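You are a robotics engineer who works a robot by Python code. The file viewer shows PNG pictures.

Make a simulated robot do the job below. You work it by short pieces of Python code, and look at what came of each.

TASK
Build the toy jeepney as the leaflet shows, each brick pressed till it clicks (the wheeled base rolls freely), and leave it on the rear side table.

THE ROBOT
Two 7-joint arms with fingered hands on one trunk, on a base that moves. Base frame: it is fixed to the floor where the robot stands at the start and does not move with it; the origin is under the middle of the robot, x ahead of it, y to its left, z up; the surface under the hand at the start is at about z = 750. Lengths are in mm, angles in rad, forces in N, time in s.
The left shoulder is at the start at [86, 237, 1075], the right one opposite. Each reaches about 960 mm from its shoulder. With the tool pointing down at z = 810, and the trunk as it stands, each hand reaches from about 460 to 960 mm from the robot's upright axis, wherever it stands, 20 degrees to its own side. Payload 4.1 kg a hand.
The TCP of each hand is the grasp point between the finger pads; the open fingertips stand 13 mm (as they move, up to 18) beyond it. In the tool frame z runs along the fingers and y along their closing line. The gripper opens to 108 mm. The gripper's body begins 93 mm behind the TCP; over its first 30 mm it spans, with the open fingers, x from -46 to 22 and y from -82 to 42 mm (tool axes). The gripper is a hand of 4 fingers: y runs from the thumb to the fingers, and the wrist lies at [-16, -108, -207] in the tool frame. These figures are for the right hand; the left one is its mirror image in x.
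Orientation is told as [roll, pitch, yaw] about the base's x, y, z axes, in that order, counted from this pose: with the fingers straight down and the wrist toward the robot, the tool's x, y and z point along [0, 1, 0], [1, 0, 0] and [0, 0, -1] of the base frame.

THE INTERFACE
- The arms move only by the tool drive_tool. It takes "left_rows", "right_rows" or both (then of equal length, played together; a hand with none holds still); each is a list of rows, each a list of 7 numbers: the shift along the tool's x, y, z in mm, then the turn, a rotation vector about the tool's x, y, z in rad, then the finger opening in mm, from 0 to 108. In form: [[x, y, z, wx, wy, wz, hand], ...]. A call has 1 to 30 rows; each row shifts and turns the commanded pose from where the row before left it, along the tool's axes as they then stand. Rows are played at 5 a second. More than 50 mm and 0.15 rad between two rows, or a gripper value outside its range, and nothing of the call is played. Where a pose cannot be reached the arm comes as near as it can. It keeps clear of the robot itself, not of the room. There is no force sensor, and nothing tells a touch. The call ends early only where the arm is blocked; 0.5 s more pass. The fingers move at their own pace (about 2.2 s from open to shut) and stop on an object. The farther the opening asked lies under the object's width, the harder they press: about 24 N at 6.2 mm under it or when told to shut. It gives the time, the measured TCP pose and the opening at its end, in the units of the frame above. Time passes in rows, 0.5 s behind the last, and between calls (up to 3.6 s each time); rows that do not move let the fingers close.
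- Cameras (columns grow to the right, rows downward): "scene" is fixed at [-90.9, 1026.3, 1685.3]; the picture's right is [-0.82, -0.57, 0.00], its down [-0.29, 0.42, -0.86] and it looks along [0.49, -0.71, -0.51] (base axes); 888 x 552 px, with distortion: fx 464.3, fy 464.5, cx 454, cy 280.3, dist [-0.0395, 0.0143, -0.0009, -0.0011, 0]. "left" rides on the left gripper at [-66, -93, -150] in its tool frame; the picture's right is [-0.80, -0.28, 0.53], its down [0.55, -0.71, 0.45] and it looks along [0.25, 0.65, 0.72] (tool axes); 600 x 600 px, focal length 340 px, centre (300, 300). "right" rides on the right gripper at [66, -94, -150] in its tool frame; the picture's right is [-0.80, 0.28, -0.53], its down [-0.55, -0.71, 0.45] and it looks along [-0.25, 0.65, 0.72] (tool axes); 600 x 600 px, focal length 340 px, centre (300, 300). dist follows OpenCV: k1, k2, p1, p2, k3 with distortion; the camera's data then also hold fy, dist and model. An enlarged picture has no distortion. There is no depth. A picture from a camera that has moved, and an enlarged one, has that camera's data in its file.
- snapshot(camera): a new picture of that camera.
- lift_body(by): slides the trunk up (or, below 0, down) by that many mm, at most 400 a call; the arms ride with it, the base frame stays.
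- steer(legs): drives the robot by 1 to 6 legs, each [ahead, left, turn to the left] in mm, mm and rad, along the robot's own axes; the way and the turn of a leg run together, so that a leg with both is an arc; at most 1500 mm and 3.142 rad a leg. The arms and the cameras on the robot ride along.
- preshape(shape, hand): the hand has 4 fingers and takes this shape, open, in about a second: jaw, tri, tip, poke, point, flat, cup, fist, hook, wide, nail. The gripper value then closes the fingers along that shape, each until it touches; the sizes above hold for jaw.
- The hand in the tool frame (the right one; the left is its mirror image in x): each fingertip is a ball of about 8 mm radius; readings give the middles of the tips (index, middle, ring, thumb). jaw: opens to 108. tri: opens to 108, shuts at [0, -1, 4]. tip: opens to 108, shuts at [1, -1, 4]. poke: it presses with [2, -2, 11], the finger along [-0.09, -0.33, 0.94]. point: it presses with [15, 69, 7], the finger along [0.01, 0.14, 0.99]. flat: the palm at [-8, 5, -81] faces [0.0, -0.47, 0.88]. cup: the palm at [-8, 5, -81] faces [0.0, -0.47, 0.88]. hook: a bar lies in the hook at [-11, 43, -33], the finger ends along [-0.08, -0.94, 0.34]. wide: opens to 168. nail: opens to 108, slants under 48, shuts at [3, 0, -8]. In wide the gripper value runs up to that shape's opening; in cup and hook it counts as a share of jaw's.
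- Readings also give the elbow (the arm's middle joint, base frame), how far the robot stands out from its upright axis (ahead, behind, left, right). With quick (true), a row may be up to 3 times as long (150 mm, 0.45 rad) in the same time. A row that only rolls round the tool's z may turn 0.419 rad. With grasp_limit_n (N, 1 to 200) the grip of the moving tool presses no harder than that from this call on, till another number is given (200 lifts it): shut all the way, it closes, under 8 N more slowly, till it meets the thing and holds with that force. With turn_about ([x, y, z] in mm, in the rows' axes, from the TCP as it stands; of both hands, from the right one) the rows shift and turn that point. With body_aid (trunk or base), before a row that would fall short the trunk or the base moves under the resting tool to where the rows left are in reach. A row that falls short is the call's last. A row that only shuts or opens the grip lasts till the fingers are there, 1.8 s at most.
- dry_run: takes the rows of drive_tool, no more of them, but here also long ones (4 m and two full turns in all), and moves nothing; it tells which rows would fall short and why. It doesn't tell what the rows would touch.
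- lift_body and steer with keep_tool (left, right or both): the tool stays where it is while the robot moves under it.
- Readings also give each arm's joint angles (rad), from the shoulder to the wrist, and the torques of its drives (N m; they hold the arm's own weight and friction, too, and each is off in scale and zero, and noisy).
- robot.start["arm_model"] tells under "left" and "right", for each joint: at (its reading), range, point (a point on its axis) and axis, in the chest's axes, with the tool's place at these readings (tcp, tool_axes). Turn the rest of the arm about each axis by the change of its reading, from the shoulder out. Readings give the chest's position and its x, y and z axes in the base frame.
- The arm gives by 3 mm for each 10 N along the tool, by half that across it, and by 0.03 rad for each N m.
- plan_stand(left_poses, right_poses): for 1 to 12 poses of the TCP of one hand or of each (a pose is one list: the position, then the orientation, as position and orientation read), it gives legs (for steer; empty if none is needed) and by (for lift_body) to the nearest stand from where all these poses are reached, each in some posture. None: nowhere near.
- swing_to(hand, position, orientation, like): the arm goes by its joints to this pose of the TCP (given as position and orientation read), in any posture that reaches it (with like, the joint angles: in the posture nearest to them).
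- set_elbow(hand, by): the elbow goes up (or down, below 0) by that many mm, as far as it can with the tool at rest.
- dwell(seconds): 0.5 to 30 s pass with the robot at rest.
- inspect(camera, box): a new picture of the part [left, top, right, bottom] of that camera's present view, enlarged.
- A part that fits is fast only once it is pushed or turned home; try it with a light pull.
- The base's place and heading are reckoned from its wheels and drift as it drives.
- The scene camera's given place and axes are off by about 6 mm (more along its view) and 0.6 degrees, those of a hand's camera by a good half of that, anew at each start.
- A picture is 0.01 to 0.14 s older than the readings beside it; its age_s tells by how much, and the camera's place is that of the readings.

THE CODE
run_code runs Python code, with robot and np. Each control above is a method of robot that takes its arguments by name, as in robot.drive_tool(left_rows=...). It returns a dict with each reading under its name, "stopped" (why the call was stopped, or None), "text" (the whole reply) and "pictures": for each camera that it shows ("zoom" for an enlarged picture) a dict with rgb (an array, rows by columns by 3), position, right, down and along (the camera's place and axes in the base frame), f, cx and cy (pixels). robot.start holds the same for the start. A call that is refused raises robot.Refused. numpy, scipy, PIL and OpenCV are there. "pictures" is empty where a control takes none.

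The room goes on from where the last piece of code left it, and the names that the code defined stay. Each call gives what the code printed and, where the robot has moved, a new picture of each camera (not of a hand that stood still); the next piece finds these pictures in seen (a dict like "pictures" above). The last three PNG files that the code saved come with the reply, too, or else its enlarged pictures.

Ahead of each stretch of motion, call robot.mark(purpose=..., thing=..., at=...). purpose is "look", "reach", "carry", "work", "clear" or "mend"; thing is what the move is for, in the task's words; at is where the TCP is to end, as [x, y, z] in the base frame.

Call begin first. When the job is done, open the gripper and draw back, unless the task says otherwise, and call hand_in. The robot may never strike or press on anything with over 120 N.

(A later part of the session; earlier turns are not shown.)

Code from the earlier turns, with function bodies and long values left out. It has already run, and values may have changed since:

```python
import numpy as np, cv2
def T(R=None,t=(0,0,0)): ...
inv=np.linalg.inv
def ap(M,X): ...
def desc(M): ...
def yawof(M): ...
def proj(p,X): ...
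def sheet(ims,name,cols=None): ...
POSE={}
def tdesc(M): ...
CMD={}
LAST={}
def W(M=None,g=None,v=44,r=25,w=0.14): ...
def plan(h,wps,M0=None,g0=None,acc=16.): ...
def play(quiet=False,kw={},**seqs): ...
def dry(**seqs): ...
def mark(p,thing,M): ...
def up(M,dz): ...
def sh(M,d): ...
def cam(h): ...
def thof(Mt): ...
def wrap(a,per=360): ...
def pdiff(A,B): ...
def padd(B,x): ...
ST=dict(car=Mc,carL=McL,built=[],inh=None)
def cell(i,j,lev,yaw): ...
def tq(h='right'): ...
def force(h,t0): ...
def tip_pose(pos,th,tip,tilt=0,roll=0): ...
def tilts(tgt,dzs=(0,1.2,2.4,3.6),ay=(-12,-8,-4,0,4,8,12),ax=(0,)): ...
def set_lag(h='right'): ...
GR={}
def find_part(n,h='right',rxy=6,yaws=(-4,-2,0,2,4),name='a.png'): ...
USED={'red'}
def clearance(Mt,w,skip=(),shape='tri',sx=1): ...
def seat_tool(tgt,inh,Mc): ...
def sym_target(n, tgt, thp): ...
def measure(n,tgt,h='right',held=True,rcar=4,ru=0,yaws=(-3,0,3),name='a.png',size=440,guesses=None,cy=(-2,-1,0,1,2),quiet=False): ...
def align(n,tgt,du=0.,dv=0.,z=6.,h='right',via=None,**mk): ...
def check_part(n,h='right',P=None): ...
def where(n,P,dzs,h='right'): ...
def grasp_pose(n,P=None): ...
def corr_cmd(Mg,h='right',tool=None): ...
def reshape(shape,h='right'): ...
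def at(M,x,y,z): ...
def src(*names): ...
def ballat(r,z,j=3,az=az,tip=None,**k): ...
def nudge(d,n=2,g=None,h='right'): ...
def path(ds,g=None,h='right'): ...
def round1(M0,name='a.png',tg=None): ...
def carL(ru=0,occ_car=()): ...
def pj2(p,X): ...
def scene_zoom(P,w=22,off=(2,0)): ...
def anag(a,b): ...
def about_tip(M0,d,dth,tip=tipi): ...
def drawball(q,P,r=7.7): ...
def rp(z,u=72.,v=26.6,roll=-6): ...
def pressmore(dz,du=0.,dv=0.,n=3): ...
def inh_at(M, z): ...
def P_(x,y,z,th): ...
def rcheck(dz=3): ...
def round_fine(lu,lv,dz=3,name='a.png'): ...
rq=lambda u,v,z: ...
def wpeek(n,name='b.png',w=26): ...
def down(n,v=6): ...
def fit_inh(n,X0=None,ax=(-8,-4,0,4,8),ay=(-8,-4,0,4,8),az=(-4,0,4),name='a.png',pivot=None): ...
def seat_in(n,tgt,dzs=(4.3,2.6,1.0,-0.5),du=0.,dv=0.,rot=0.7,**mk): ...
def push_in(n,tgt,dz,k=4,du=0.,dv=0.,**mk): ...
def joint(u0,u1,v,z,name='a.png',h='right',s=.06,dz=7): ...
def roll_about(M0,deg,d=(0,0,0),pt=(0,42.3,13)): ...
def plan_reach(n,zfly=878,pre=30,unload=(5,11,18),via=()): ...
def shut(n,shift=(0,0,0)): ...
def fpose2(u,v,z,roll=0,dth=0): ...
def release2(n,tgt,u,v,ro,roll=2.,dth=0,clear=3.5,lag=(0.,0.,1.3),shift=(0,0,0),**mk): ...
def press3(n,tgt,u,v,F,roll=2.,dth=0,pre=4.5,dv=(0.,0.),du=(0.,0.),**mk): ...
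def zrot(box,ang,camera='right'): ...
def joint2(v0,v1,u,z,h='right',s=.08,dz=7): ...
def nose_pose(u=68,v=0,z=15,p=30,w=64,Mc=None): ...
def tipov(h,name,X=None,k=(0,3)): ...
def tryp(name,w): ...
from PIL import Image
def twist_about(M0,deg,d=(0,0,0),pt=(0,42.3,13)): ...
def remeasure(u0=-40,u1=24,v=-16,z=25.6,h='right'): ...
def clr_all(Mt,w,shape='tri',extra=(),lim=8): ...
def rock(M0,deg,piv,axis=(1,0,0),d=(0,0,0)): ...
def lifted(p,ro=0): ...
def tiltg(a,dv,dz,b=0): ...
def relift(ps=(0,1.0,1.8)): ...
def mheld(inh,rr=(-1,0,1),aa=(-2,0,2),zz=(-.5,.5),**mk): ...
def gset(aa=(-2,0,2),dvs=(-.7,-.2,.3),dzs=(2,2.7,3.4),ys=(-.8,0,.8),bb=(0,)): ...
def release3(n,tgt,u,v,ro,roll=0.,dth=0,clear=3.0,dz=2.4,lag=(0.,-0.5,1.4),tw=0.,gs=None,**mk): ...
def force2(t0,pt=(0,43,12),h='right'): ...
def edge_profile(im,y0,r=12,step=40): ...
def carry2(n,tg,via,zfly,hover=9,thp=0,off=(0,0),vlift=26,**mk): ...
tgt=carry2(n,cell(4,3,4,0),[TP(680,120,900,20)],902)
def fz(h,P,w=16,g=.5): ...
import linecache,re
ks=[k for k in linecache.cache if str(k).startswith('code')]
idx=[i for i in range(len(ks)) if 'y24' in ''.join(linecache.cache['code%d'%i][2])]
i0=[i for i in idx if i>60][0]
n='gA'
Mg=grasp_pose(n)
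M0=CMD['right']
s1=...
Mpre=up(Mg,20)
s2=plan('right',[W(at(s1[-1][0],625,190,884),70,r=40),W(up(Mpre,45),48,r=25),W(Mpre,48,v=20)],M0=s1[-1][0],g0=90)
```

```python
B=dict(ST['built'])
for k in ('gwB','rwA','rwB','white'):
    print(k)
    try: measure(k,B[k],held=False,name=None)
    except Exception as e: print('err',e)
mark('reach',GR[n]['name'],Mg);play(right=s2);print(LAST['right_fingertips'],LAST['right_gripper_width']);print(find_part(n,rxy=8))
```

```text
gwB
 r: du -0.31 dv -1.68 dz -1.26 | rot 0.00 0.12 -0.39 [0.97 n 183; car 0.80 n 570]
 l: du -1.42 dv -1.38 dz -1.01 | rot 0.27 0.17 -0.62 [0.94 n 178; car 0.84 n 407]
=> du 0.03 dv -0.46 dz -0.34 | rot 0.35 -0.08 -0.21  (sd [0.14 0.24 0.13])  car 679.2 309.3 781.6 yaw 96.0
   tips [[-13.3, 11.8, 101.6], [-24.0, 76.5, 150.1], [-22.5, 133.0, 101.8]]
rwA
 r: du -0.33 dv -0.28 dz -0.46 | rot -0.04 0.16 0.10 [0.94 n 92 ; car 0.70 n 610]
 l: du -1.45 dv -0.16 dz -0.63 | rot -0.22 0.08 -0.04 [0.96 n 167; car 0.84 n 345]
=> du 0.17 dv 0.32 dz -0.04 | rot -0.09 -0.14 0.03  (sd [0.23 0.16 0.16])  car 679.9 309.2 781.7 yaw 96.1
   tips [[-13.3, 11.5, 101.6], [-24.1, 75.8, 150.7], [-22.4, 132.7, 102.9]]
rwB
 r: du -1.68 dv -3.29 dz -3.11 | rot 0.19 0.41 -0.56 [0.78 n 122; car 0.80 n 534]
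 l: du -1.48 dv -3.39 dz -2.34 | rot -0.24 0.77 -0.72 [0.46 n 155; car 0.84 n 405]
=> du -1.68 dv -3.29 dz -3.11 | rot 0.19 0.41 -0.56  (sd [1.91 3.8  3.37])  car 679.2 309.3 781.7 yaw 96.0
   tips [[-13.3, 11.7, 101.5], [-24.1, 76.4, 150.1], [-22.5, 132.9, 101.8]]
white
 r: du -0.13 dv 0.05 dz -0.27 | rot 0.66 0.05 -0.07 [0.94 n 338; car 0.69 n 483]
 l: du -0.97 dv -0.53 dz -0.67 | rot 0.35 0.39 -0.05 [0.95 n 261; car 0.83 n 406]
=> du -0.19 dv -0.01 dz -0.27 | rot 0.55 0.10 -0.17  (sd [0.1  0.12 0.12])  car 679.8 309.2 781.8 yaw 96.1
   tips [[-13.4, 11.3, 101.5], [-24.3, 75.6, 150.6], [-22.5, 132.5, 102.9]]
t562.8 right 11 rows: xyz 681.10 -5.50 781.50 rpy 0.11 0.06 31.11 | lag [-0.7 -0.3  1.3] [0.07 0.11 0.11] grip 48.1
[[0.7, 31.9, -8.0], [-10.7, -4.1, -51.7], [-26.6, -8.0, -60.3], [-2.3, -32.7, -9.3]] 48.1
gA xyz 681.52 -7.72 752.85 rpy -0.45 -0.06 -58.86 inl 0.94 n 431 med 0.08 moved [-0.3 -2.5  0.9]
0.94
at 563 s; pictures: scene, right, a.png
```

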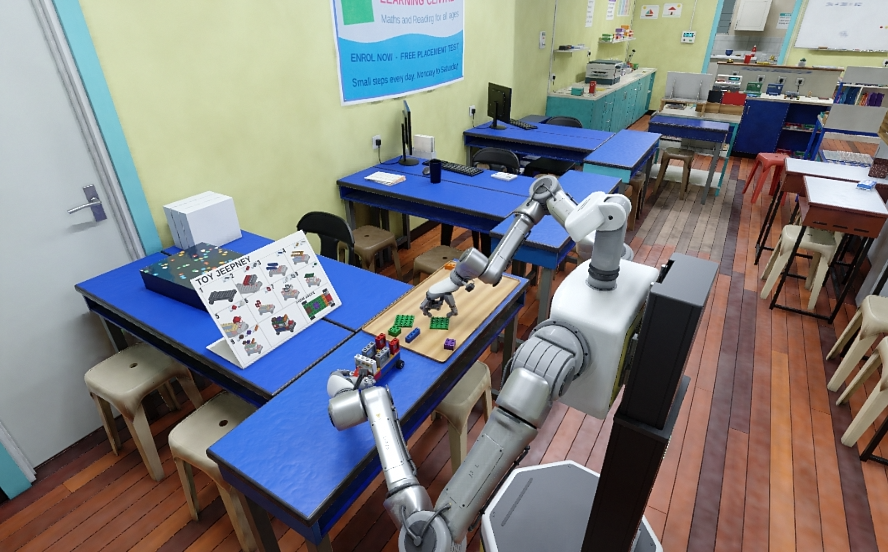

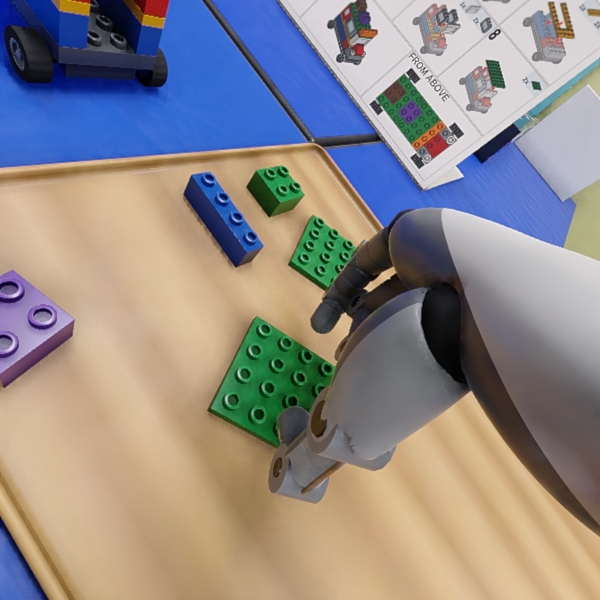

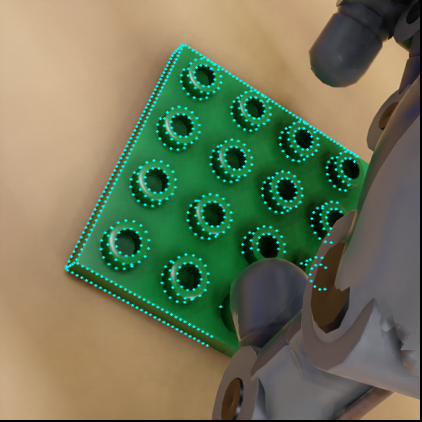

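```python
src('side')
pl=robot.snapshot(camera='left')['pictures']['left']
Tt=cam('right')['tool'];tips=np.array(LAST['right_fingertips'])
print(proj(pl,ap(Tt,tips[[0,3]])))
ims=[]
for k in(0,3):
    try: ims.append(fz('left',ap(Tt,tips[k])+(1,-2,-3),w=20,g=.6))
    except Exception as e: print(e)
ims+= [fz('right',ap(Tt,tips[k]),w=14,g=.6) for k in(0,3)]
sheet(ims,'a.png',cols=2);Image.fromarray(pl['rgb']).save('b.png')
```

```text
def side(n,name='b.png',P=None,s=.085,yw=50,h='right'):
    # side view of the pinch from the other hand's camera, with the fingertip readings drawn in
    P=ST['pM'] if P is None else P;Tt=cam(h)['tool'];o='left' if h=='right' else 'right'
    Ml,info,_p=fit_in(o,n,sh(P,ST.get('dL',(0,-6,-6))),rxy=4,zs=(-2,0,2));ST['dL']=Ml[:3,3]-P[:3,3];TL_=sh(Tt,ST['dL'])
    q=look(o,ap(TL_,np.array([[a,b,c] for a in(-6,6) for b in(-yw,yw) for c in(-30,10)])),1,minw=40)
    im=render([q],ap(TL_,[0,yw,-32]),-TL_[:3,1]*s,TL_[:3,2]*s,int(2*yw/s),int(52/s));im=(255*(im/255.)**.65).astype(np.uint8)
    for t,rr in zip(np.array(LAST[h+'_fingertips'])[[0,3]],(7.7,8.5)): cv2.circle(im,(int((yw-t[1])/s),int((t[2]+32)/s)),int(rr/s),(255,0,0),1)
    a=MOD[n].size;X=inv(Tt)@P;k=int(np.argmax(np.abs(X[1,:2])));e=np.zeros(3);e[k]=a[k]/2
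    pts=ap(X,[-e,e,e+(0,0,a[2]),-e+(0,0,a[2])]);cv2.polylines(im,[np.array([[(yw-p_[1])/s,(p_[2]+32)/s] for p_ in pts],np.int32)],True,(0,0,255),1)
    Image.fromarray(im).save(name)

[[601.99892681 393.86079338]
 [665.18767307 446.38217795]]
at 563 s; pictures: a.png, b.png
```

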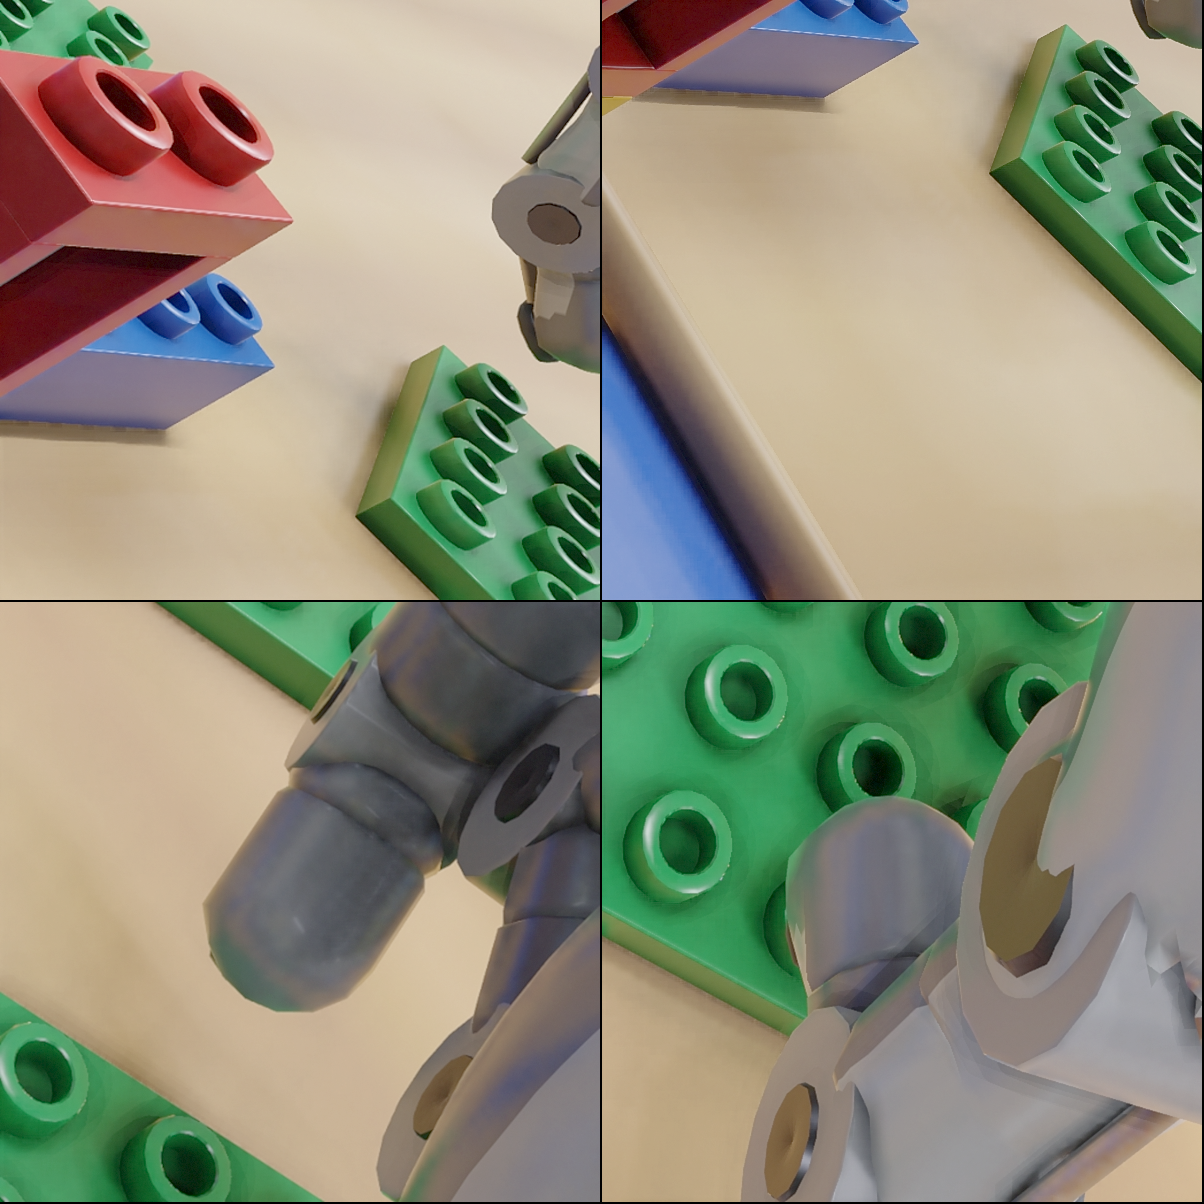

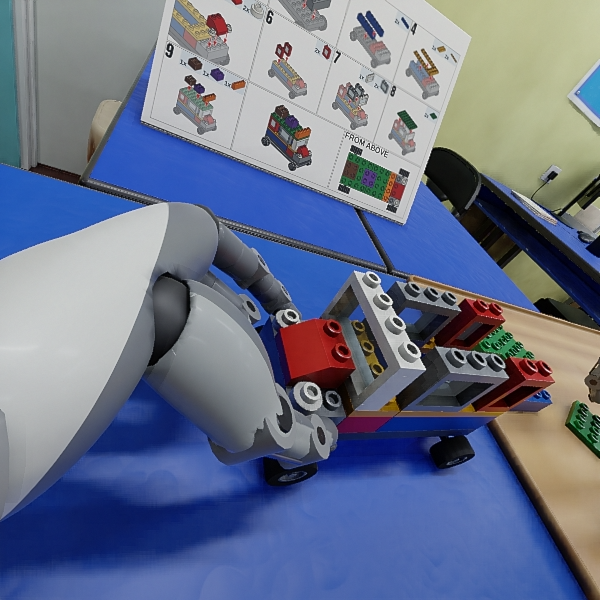

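```python
def stud_pose(n,z=8.1,f=(0.7,31.9,-8.0),t=(-2.3,-32.7,-9.3)):
    P=POSE[n];f=np.array(f);t=np.array(t);th=GR[n]['th']+wrap(yawof(P)-GR[n]['th'],90)-np.degrees(np.arctan2(f[0]-t[0],f[1]-t[1]))
    m=(f+t)/2;return tip_pose(P[:3,3]+(0,0,z),th,(m[0],m[1],0))
Mg=stud_pose(n,7.8);Mgc=corr_cmd(Mg);mark('reach',GR[n]['name'],Mgc);ST['t0']=tq()
play(right=plan('right',[W(up(Mgc,7),48,v=10,r=2),W(Mgc,48,v=3.5)]));print('force',force('right',ST['t0']))
def stud_view(n,P=None):
    M=check_part(n,P=P);Tt=cam('right')['tool'];tips=np.array(LAST['right_fingertips'])[[0,3]]
    X=inv(Tt)@M;print('  tips in part',np.round(ap(inv(X),tips),1).tolist(),'open',LAST['right_gripper_width'])
    ims=[fz('right',ap(Tt,t+(0,0,4)),w=13,g=.6) for t in tips]
    try: ims.append(fz('left',ap(Tt,tips[0])+(1,-2,-6),w=16,g=.6))
    except Exception as e: pass
    sheet(ims,'b.png');return M
M=stud_view(n)
```

```text
t564.4 right 4 rows: xyz 680.10 -7.30 761.80 rpy -0.40 0.06 28.65 | lag [-1.1 -1.1  3.2] [-0.29 -0.03  0.34] grip 48.0
force [1.  1.  0.2]
in tool xyz -0.87 -0.71 8.53 rpy 179.60 0.02 177.37 inl 0.93 n 370 med 0.08 | z 752.2 tips [[0.7, 31.9, -8.0], [-10.7, -4.1, -51.7], [-26.6, -8.0, -60.3], [-2.3, -32.7, -9.3]]
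  tips in part [[-0.1, 32.5, 16.8], [-0.0, -32.1, 17.6]] open 48.0
at 564 s; pictures: scene, right, a.png, b.png
```

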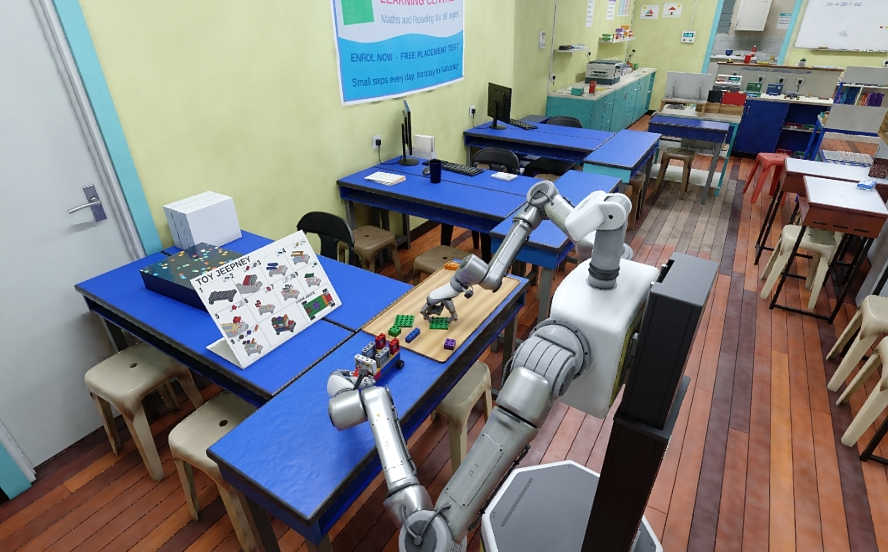

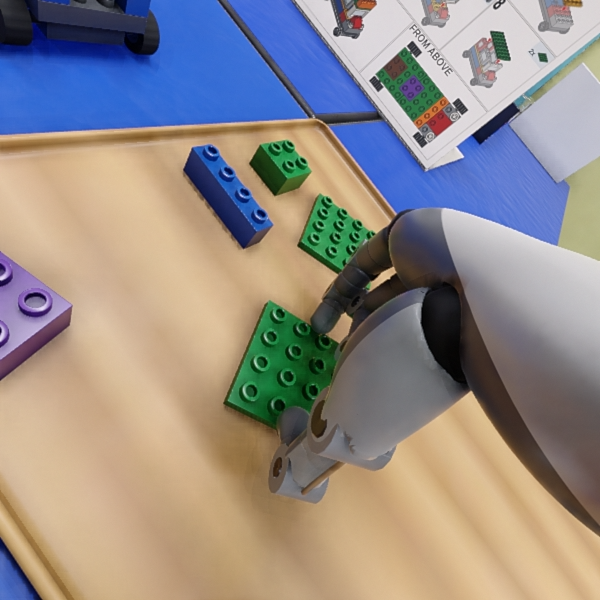

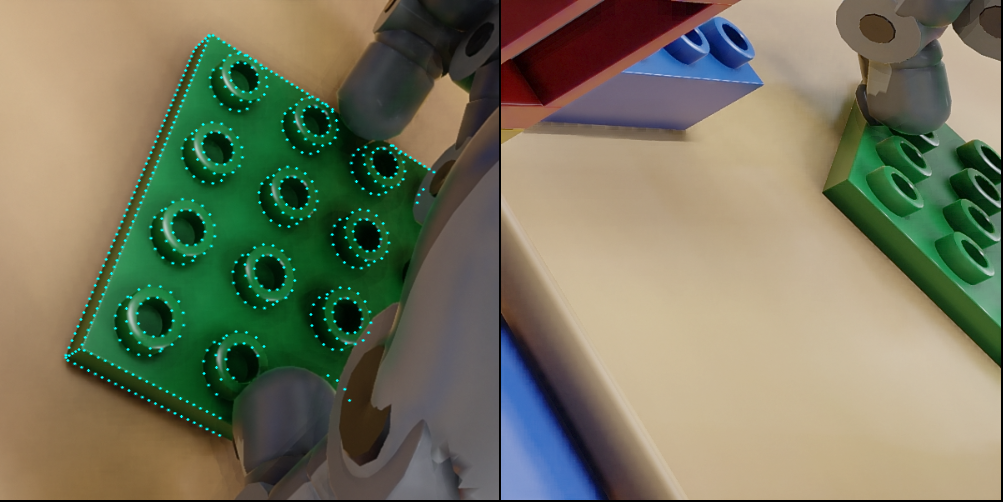

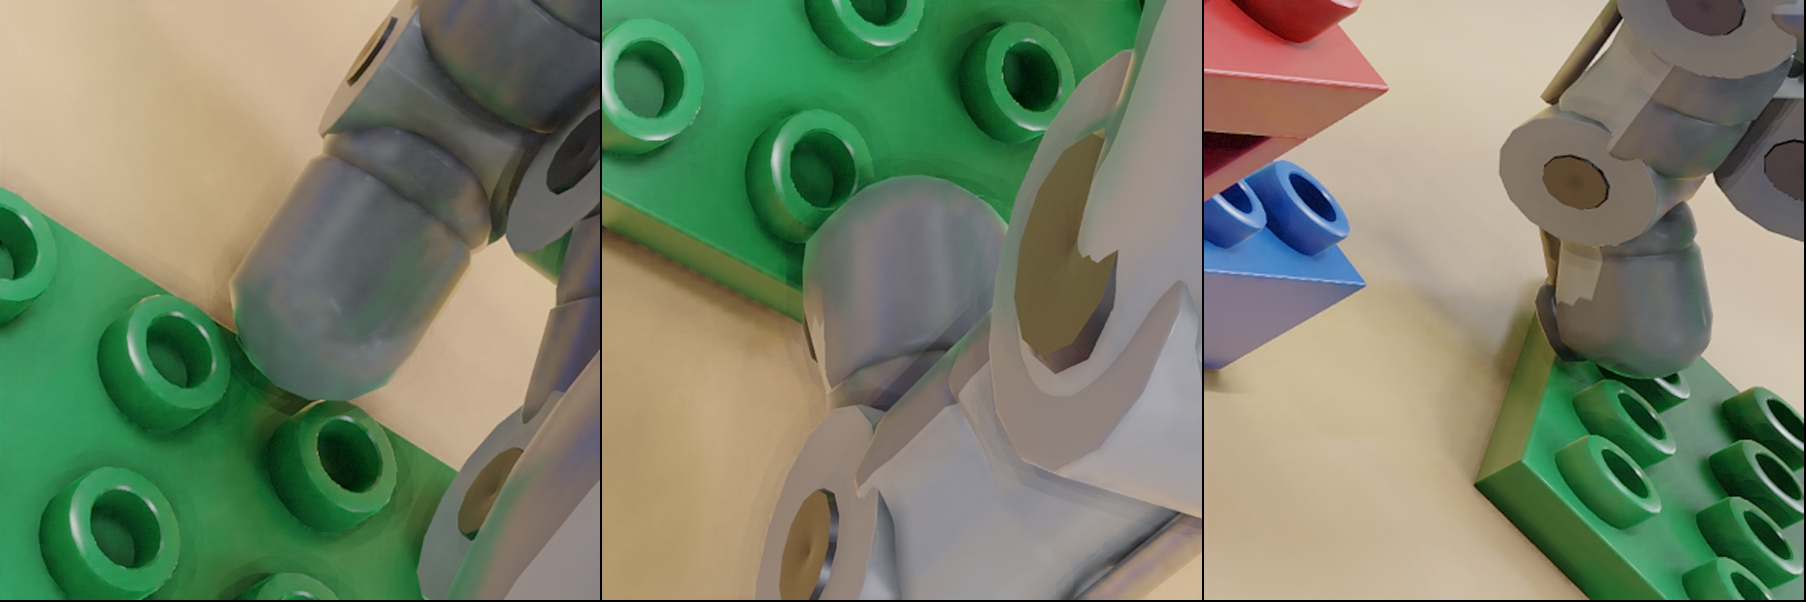

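```python
M1=CMD['right']@T(t=(0,-0.1,2.0));mark('reach',GR[n]['name'],M1)
play(right=[(M1,48),(M1,48)],quiet=True);print(force('right',ST['t0']),LAST['right_fingertips'])
play(right=[(M1,0.)]*3,kw=dict(grasp_limit_n=5));print('force',force('right',ST['t0']))
M=stud_view(n,ST['pM'])
```

```text
[2.4 2.7 3.8] [[0.7, 31.0, -7.3], [-10.7, -4.1, -51.7], [-26.6, -8.0, -60.3], [-2.3, -32.7, -9.3]]
t566.5 right 3 rows: xyz 680.20 -6.80 761.70 rpy -0.23 -0.11 28.71 | lag [-0.9 -0.5  5.1] [-0.06 -0.1   0.4 ] grip 47.3
force [3.4 3.  3.2]
in tool xyz -1.15 -1.05 7.76 rpy 179.34 0.07 177.43 inl 0.94 n 361 med 0.08 | z 752.8 tips [[0.4, 30.3, -8.4], [-10.0, -3.7, -57.0], [-27.0, -7.5, -64.2], [-2.3, -32.7, -9.3]]
  tips in part [[-0.1, 31.2, 16.5], [-0.2, -31.9, 16.7]] open 47.3
at 566 s; pictures: scene, a.png, b.png
```

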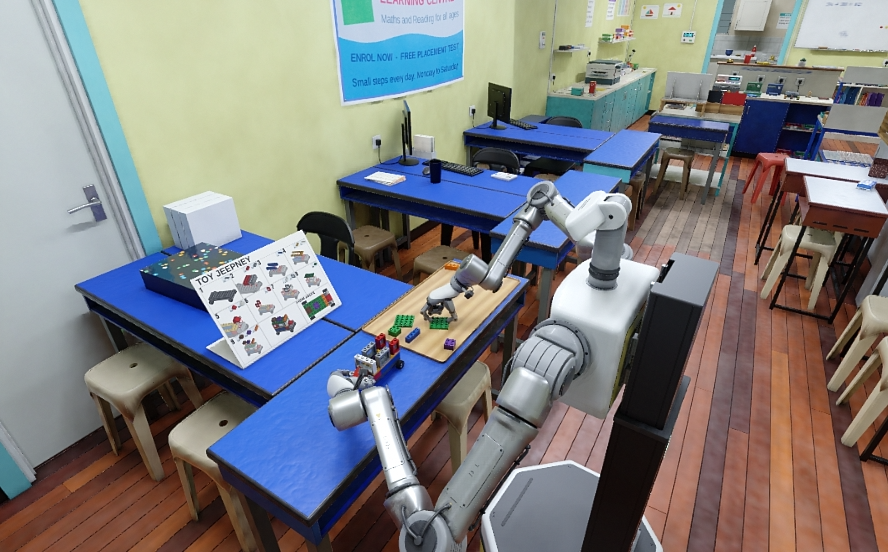

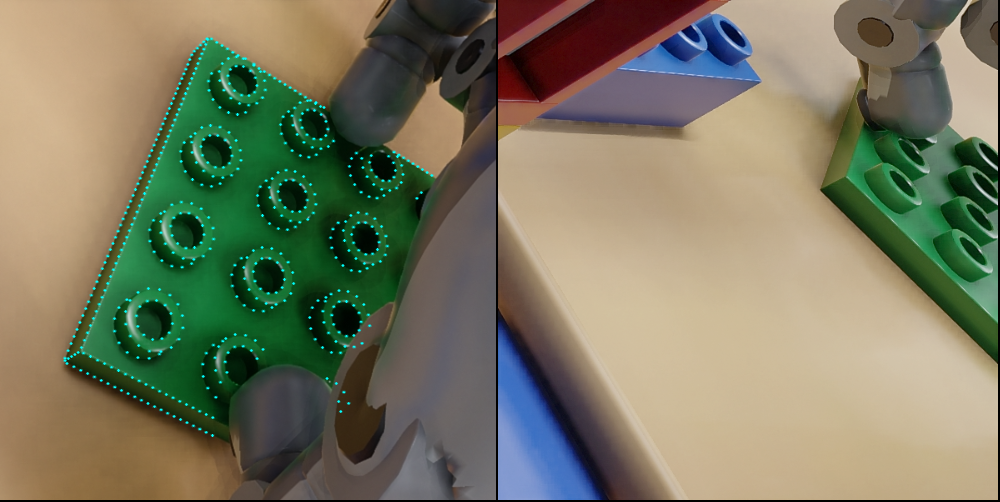

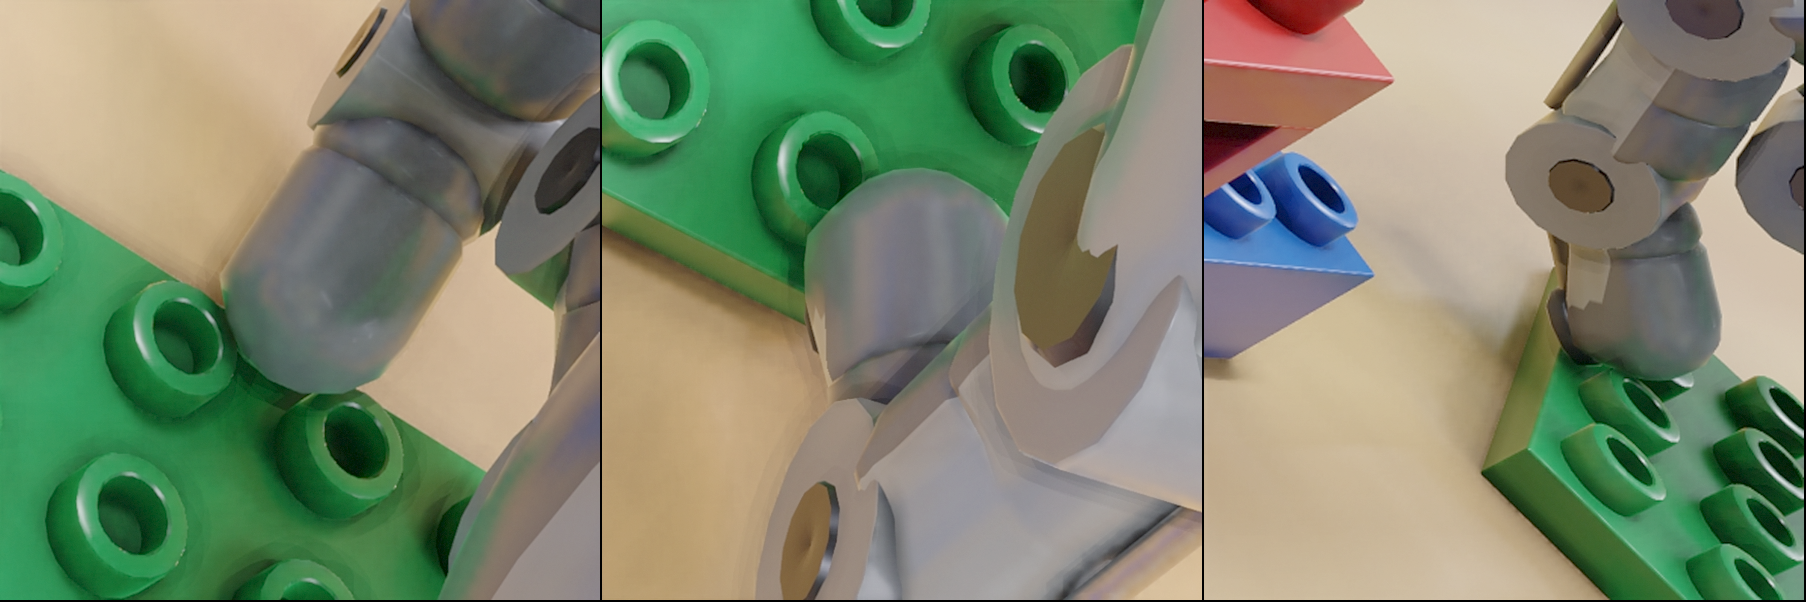

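```python
P0=ST['pM'].copy();play(right=[(M1,0.)]*4,quiet=True);print(LAST['right_fingertips'],LAST['right_gripper_width'],force('right',ST['t0']))
mark('carry',GR[n]['name'],up(M1,12))
play(right=[(up(M1,z),0.) for z in(1.5,3,6,11)]);print(LAST['right_fingertips'])
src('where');M=where(n,P0,(0,4,8));M=stud_view(n,M)
```

```text
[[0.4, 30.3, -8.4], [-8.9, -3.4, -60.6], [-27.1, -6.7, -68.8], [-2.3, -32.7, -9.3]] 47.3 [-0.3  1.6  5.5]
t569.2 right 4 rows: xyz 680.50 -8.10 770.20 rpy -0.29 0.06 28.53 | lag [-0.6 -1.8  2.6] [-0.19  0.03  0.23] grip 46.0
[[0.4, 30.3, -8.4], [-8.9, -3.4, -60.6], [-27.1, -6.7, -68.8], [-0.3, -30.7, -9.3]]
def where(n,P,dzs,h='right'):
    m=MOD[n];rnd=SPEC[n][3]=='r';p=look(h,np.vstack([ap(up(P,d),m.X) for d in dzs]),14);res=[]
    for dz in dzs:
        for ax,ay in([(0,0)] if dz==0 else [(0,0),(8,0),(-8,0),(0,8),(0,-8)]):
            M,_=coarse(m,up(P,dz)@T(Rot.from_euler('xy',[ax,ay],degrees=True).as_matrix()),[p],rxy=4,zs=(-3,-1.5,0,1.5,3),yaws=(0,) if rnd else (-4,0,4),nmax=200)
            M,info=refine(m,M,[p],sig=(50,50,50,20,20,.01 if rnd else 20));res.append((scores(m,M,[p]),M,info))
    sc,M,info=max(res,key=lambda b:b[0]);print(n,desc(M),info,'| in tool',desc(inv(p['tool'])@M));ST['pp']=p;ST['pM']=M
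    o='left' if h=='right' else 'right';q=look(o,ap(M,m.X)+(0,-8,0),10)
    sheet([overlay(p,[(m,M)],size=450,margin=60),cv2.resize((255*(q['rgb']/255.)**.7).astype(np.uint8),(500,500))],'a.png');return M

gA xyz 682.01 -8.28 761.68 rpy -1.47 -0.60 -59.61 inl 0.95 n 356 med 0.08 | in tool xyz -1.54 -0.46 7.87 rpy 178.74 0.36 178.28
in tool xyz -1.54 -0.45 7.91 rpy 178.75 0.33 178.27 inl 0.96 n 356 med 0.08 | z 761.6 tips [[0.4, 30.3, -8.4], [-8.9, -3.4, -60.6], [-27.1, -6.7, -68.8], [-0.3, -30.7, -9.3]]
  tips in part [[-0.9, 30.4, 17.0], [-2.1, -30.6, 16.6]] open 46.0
at 569 s; pictures: scene, right, a.png, b.png
```

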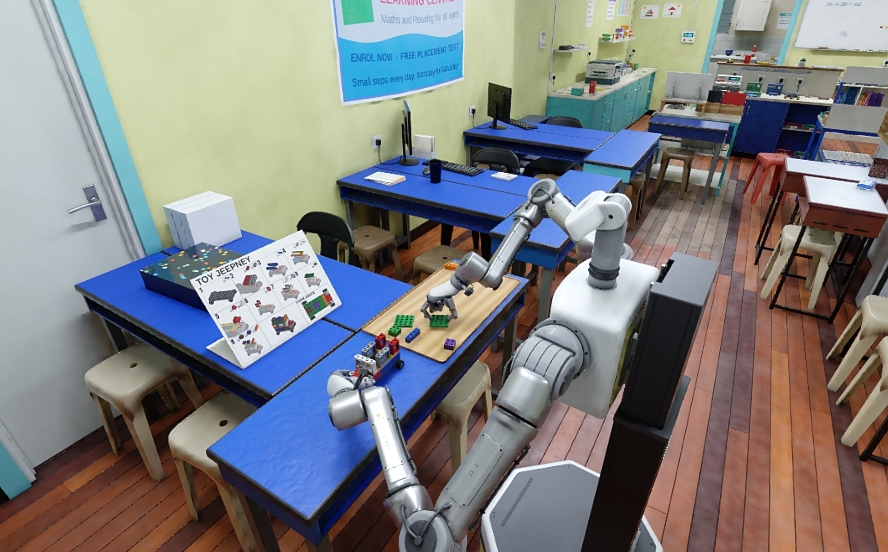

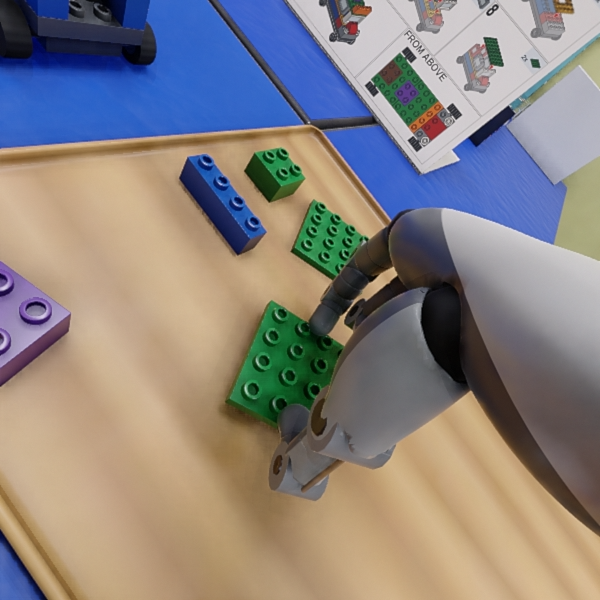

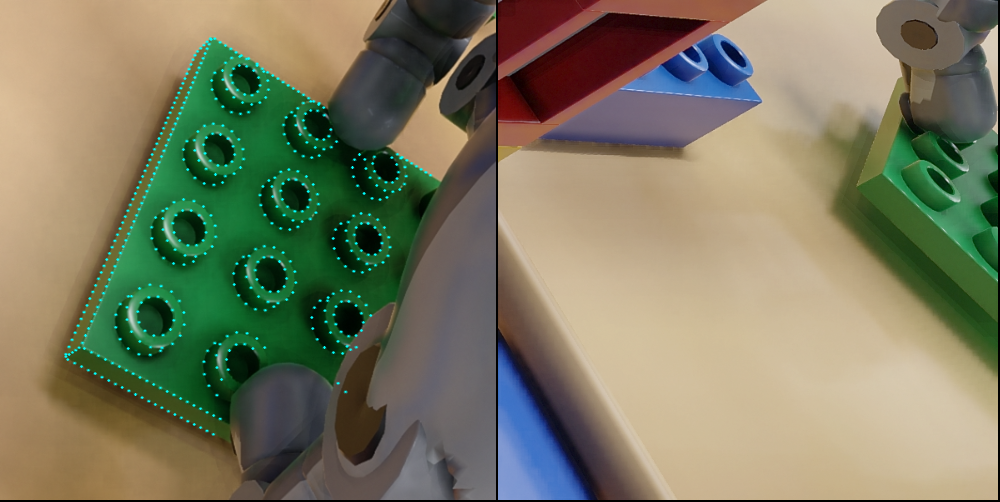

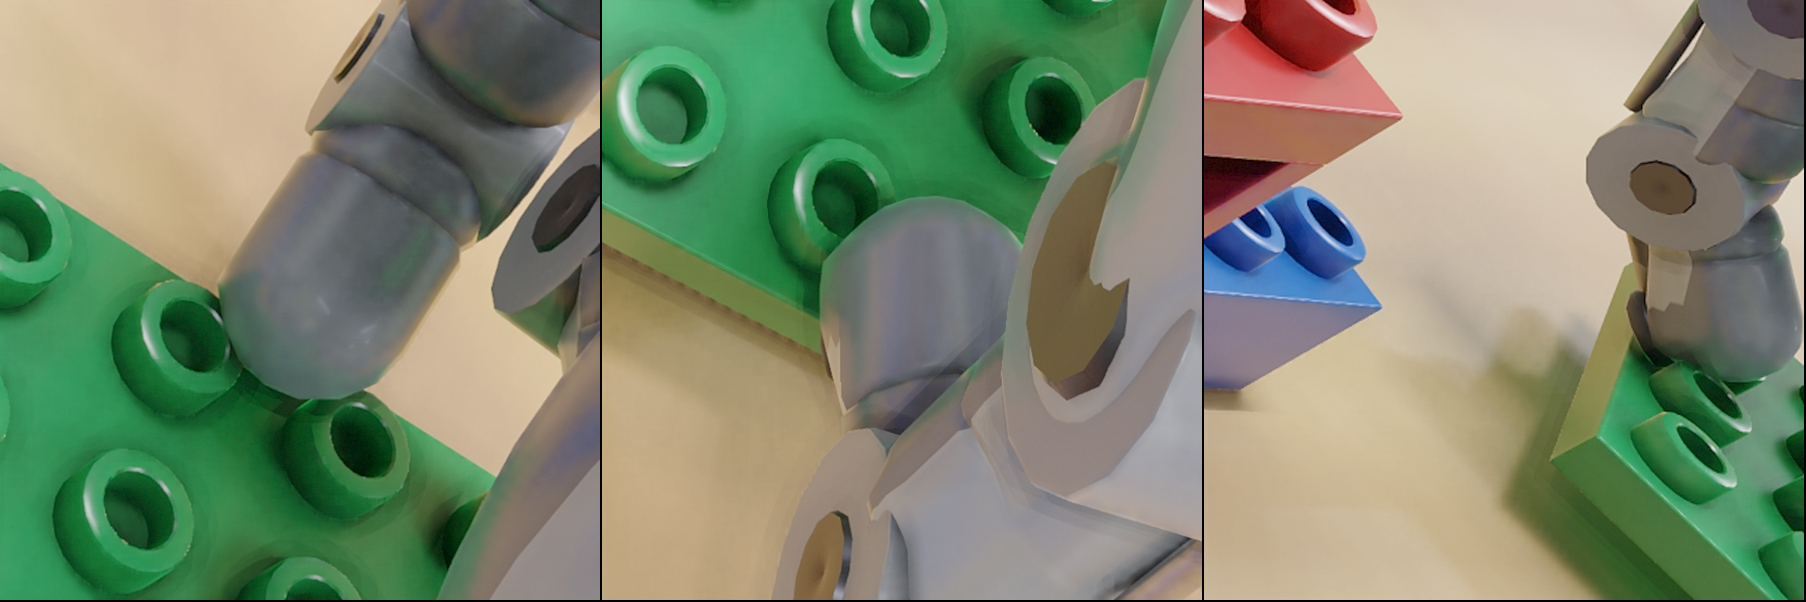

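```python
ST['inh']=inv(ST['pp']['tool'])@ST['pM'];USED.add(n);GR[n]['z']=8
def carry_plate(n,tg,off=(0,0),hover=8.5,mid=(684,140)):
    tgt=sym_target(n,tg,0);ST['tgt']=tgt;Mh=seat_tool(sh(tgt,(*off,hover)),ST['inh'],ST['car']);Mh=sh(Mh,-np.array([-.5,-.8,1.8]))
    M0=CMD['right'];mark('carry',GR[n]['name'],Mh);print(tdesc(Mh));assert abs(wrap(thof(Mh)-5,180))<12
    Mm=padd(M0,pdiff(Mh,M0)*.7);Mm[:3,3]=(*mid,Mh[2,3]+8)
    s=plan('right',[W(up(M0,32),r=20,v=18),W(Mm,r=35,v=32),W(up(Mh,8),r=8,v=28),W(Mh,v=8)],acc=9)
    d=dry(right=s);print(len(s),d[:22]);assert d.startswith('every')
    for M_,g_ in s:
        C=ap(inv(ST['car'])@M_@ST['inh'],np.array([[a,b,0] for a in(-32,32) for b in(-32,32)]))
        if C[:,0].max()>-86: assert C[:,2].min()>70.5,C
    play(right=s);ST['h']='right';print(LAST['right_fingertips'],LAST['right_gripper_width']);return tgt
tgt=carry_plate(n,cell(1.5,1.5,10,0))
rel=measure(n,tgt,size=600);set_lag()
```

```text
xyz 685.54 263.82 860.45 rpy 0.37 -1.24 4.36
14 every row is in reach

Traceback (most recent call last):
  File "code348", line 12, in <module>
    tgt=carry_plate(n,cell(1.5,1.5,10,0))
  File "code348", line 10, in carry_plate
    if C[:,0].max()>-86: assert C[:,2].min()>70.5,C
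                                ^^^^^^^^^^^^^^^^^
AssertionError: [[-15.33918632  30.83582588  70.93821083]
 [-15.33918632 -33.16201191  70.41213226]
 [-79.3391437   30.83643301  70.86435218]
 [-79.3391437  -33.16140477  70.33827361]]
at 569 s; pictures: scene
```

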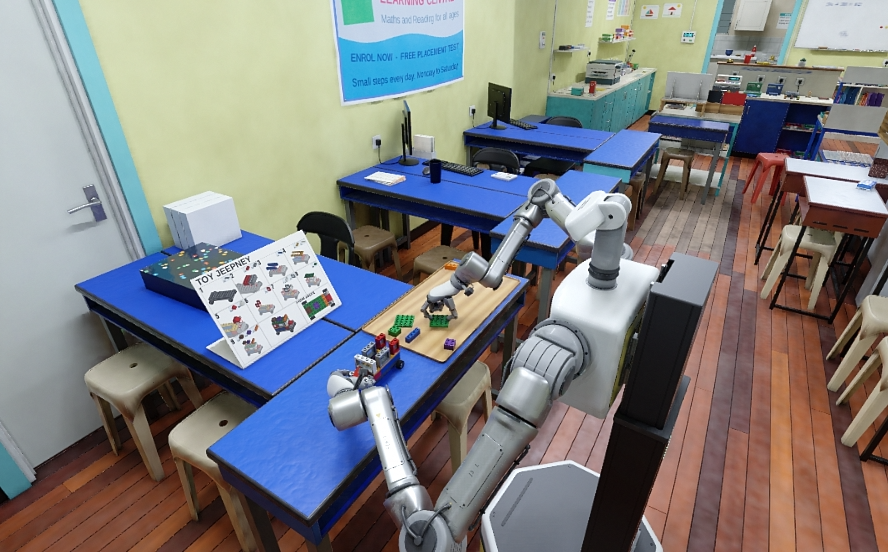

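```python
tgt=carry_plate(n,cell(1.5,1.5,10,0),hover=10)
rel=measure(n,tgt,size=600);set_lag()
```

```text
xyz 685.54 263.82 861.95 rpy 0.37 -1.24 4.36
14 every row is in reach

t572.5 right 14 rows: xyz 685.60 263.50 864.30 rpy 0.52 -1.38 4.41 | lag [ 0.1 -0.3  2.3] [ 0.16 -0.12  0.05] grip 45.9
[[0.4, 30.3, -8.4], [-8.9, -3.4, -60.6], [-27.1, -6.7, -68.8], [-0.3, -30.7, -9.3]] 45.9
 r: du 0.47 dv -1.14 dz 10.84 | rot 0.25 0.36 0.25 [0.95 n 355; car 0.80 n 466]
 l: du -0.23 dv -1.10 dz 10.90 | rot -0.38 0.48 0.46 [0.89 n 426; car 0.83 n 407]
=> du 0.48 dv -0.90 dz 11.12 | rot -0.13 0.42 0.31  (sd [0.1  0.1  0.11])  car 679.1 309.1 781.1 yaw 95.9
   in hand xyz -1.62 -0.58 7.63 rpy 179.07 0.84 178.26
at 573 s; pictures: scene, right, a.png
```

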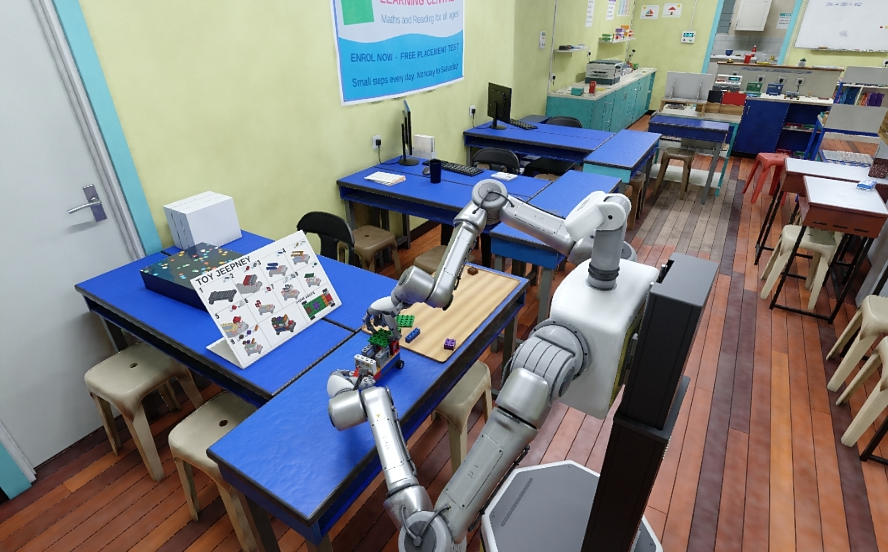

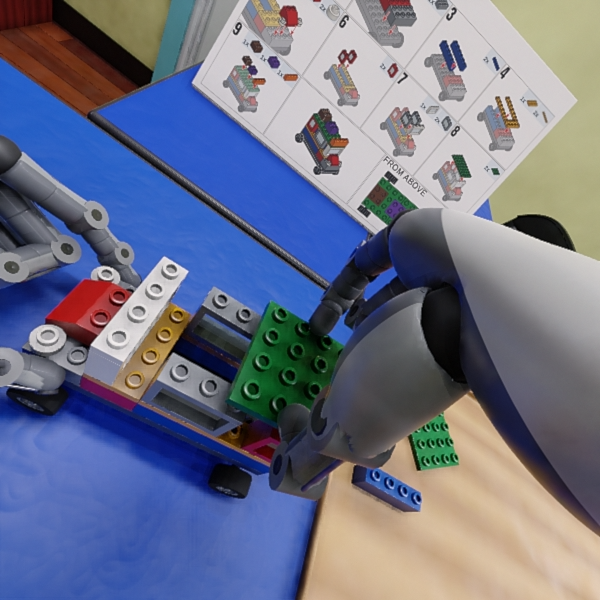

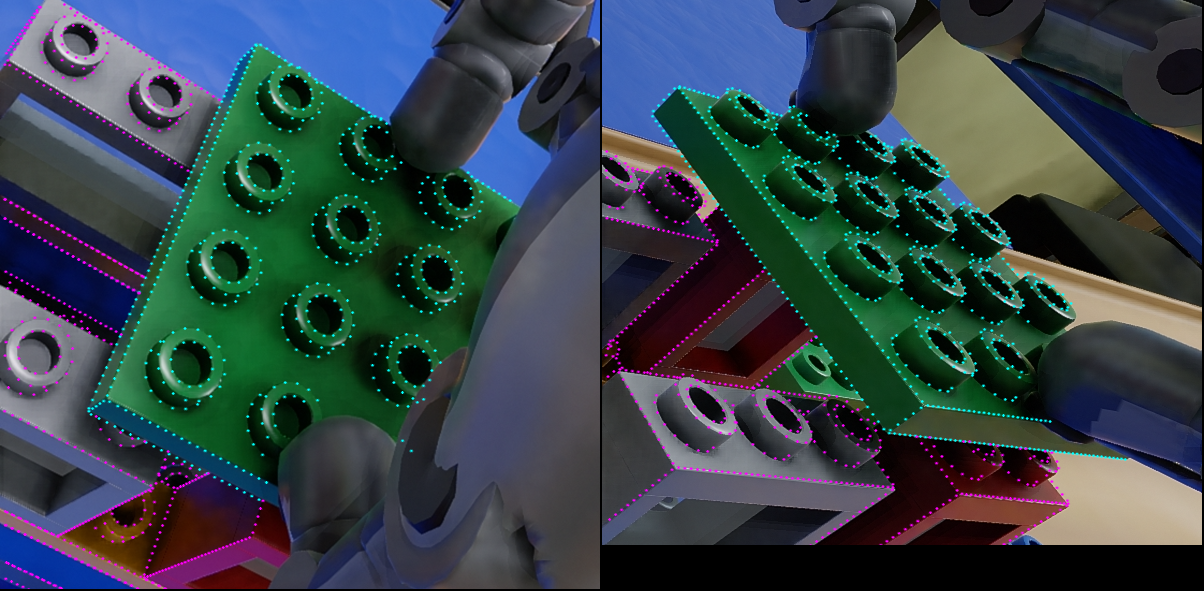

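```python
print(align(n,tgt,0.05,-0.15,5.3,size=600))
```

```text
t573.5 right 2 rows: xyz 684.20 262.70 857.10 rpy 0.92 -1.03 4.41 | lag [-0.7 -0.5  1. ] [0.13 0.08 0.37] grip 45.5
 r: du -0.70 dv -0.04 dz 4.05 | rot -0.09 0.11 -0.18 [0.94 n 352; car 0.80 n 437]
 l: du -1.52 dv -0.03 dz 4.06 | rot -0.68 0.25 -0.07 [0.90 n 429; car 0.84 n 410]
=> du -0.69 dv 0.21 dz 4.34 | rot -0.44 0.16 -0.16  (sd [0.1  0.1  0.11])  car 681.1 308.9 781.3 yaw 96.0
   in hand xyz -1.91 -0.44 7.95 rpy 179.60 1.05 178.67
True
at 574 s; pictures: scene, right, a.png
```

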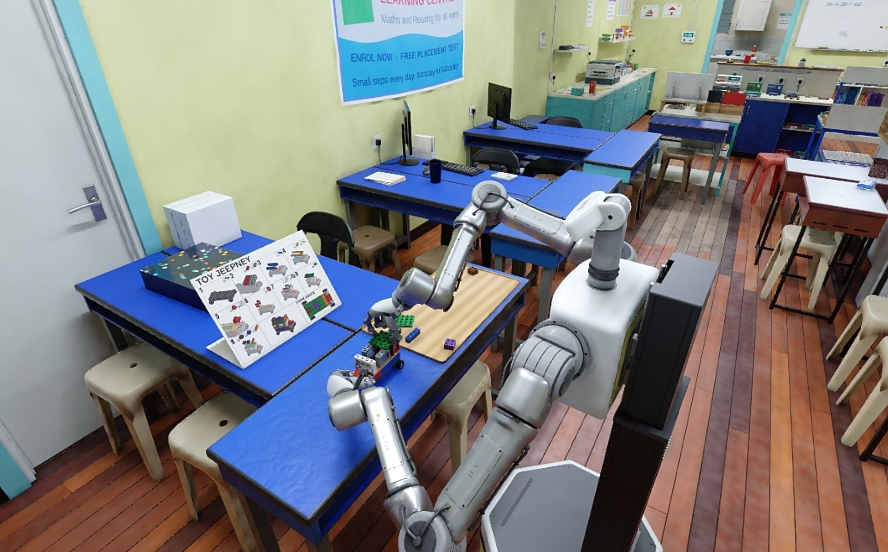

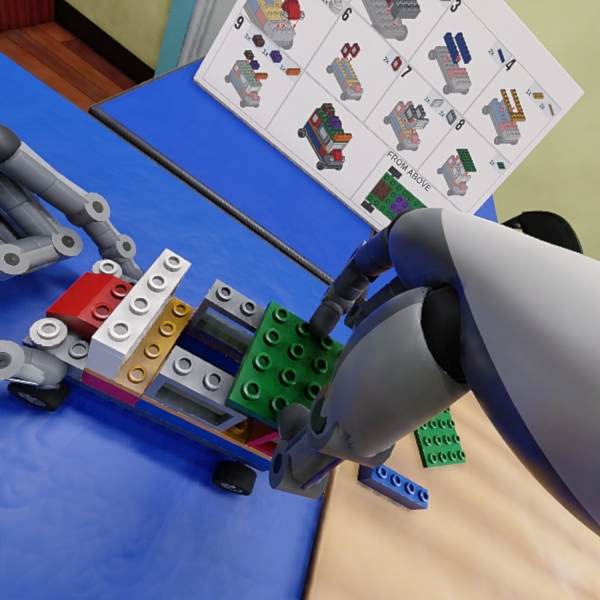

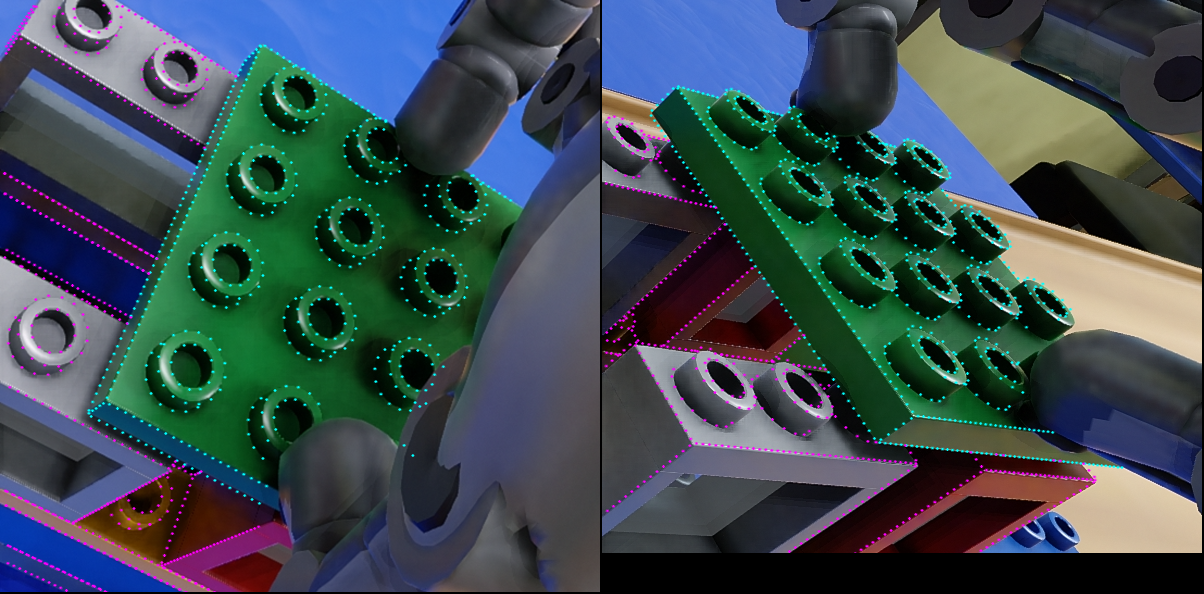

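```python
mark('work',GR[n]['name'],up(CMD['right'],-4));ST['t0']=tq().copy()
path([(0.6,-0.05,0.2),(0.2,0,-0.6),(0,0,-1.0),(0,0,-1.3),(0,0,-1.3)]);print(force('right',ST['t0']))
rel=measure(n,tgt,size=600)
```

```text
t575.2 right 5 rows: xyz 683.40 263.00 857.50 rpy 0.80 -1.15 4.35 | lag [-1.5 -1.   5.4] [ 0.03 -0.05  0.31] grip 45.2
[0.6 0.8 6.5]
 r: du -0.12 dv -0.01 dz 3.19 | rot -0.04 -0.12 0.02 [0.94 n 352; car 0.79 n 437]
 l: du -0.91 dv -0.24 dz 2.95 | rot -0.36 -0.37 0.18 [0.92 n 426; car 0.84 n 420]
=> du -0.08 dv 0.10 dz 3.27 | rot -0.19 -0.40 0.08  (sd [0.1  0.1  0.11])  car 680.2 308.0 781.9 yaw 95.9
   in hand xyz -1.87 0.00 7.88 rpy 179.21 0.54 178.60
at 575 s; pictures: scene, a.png
```

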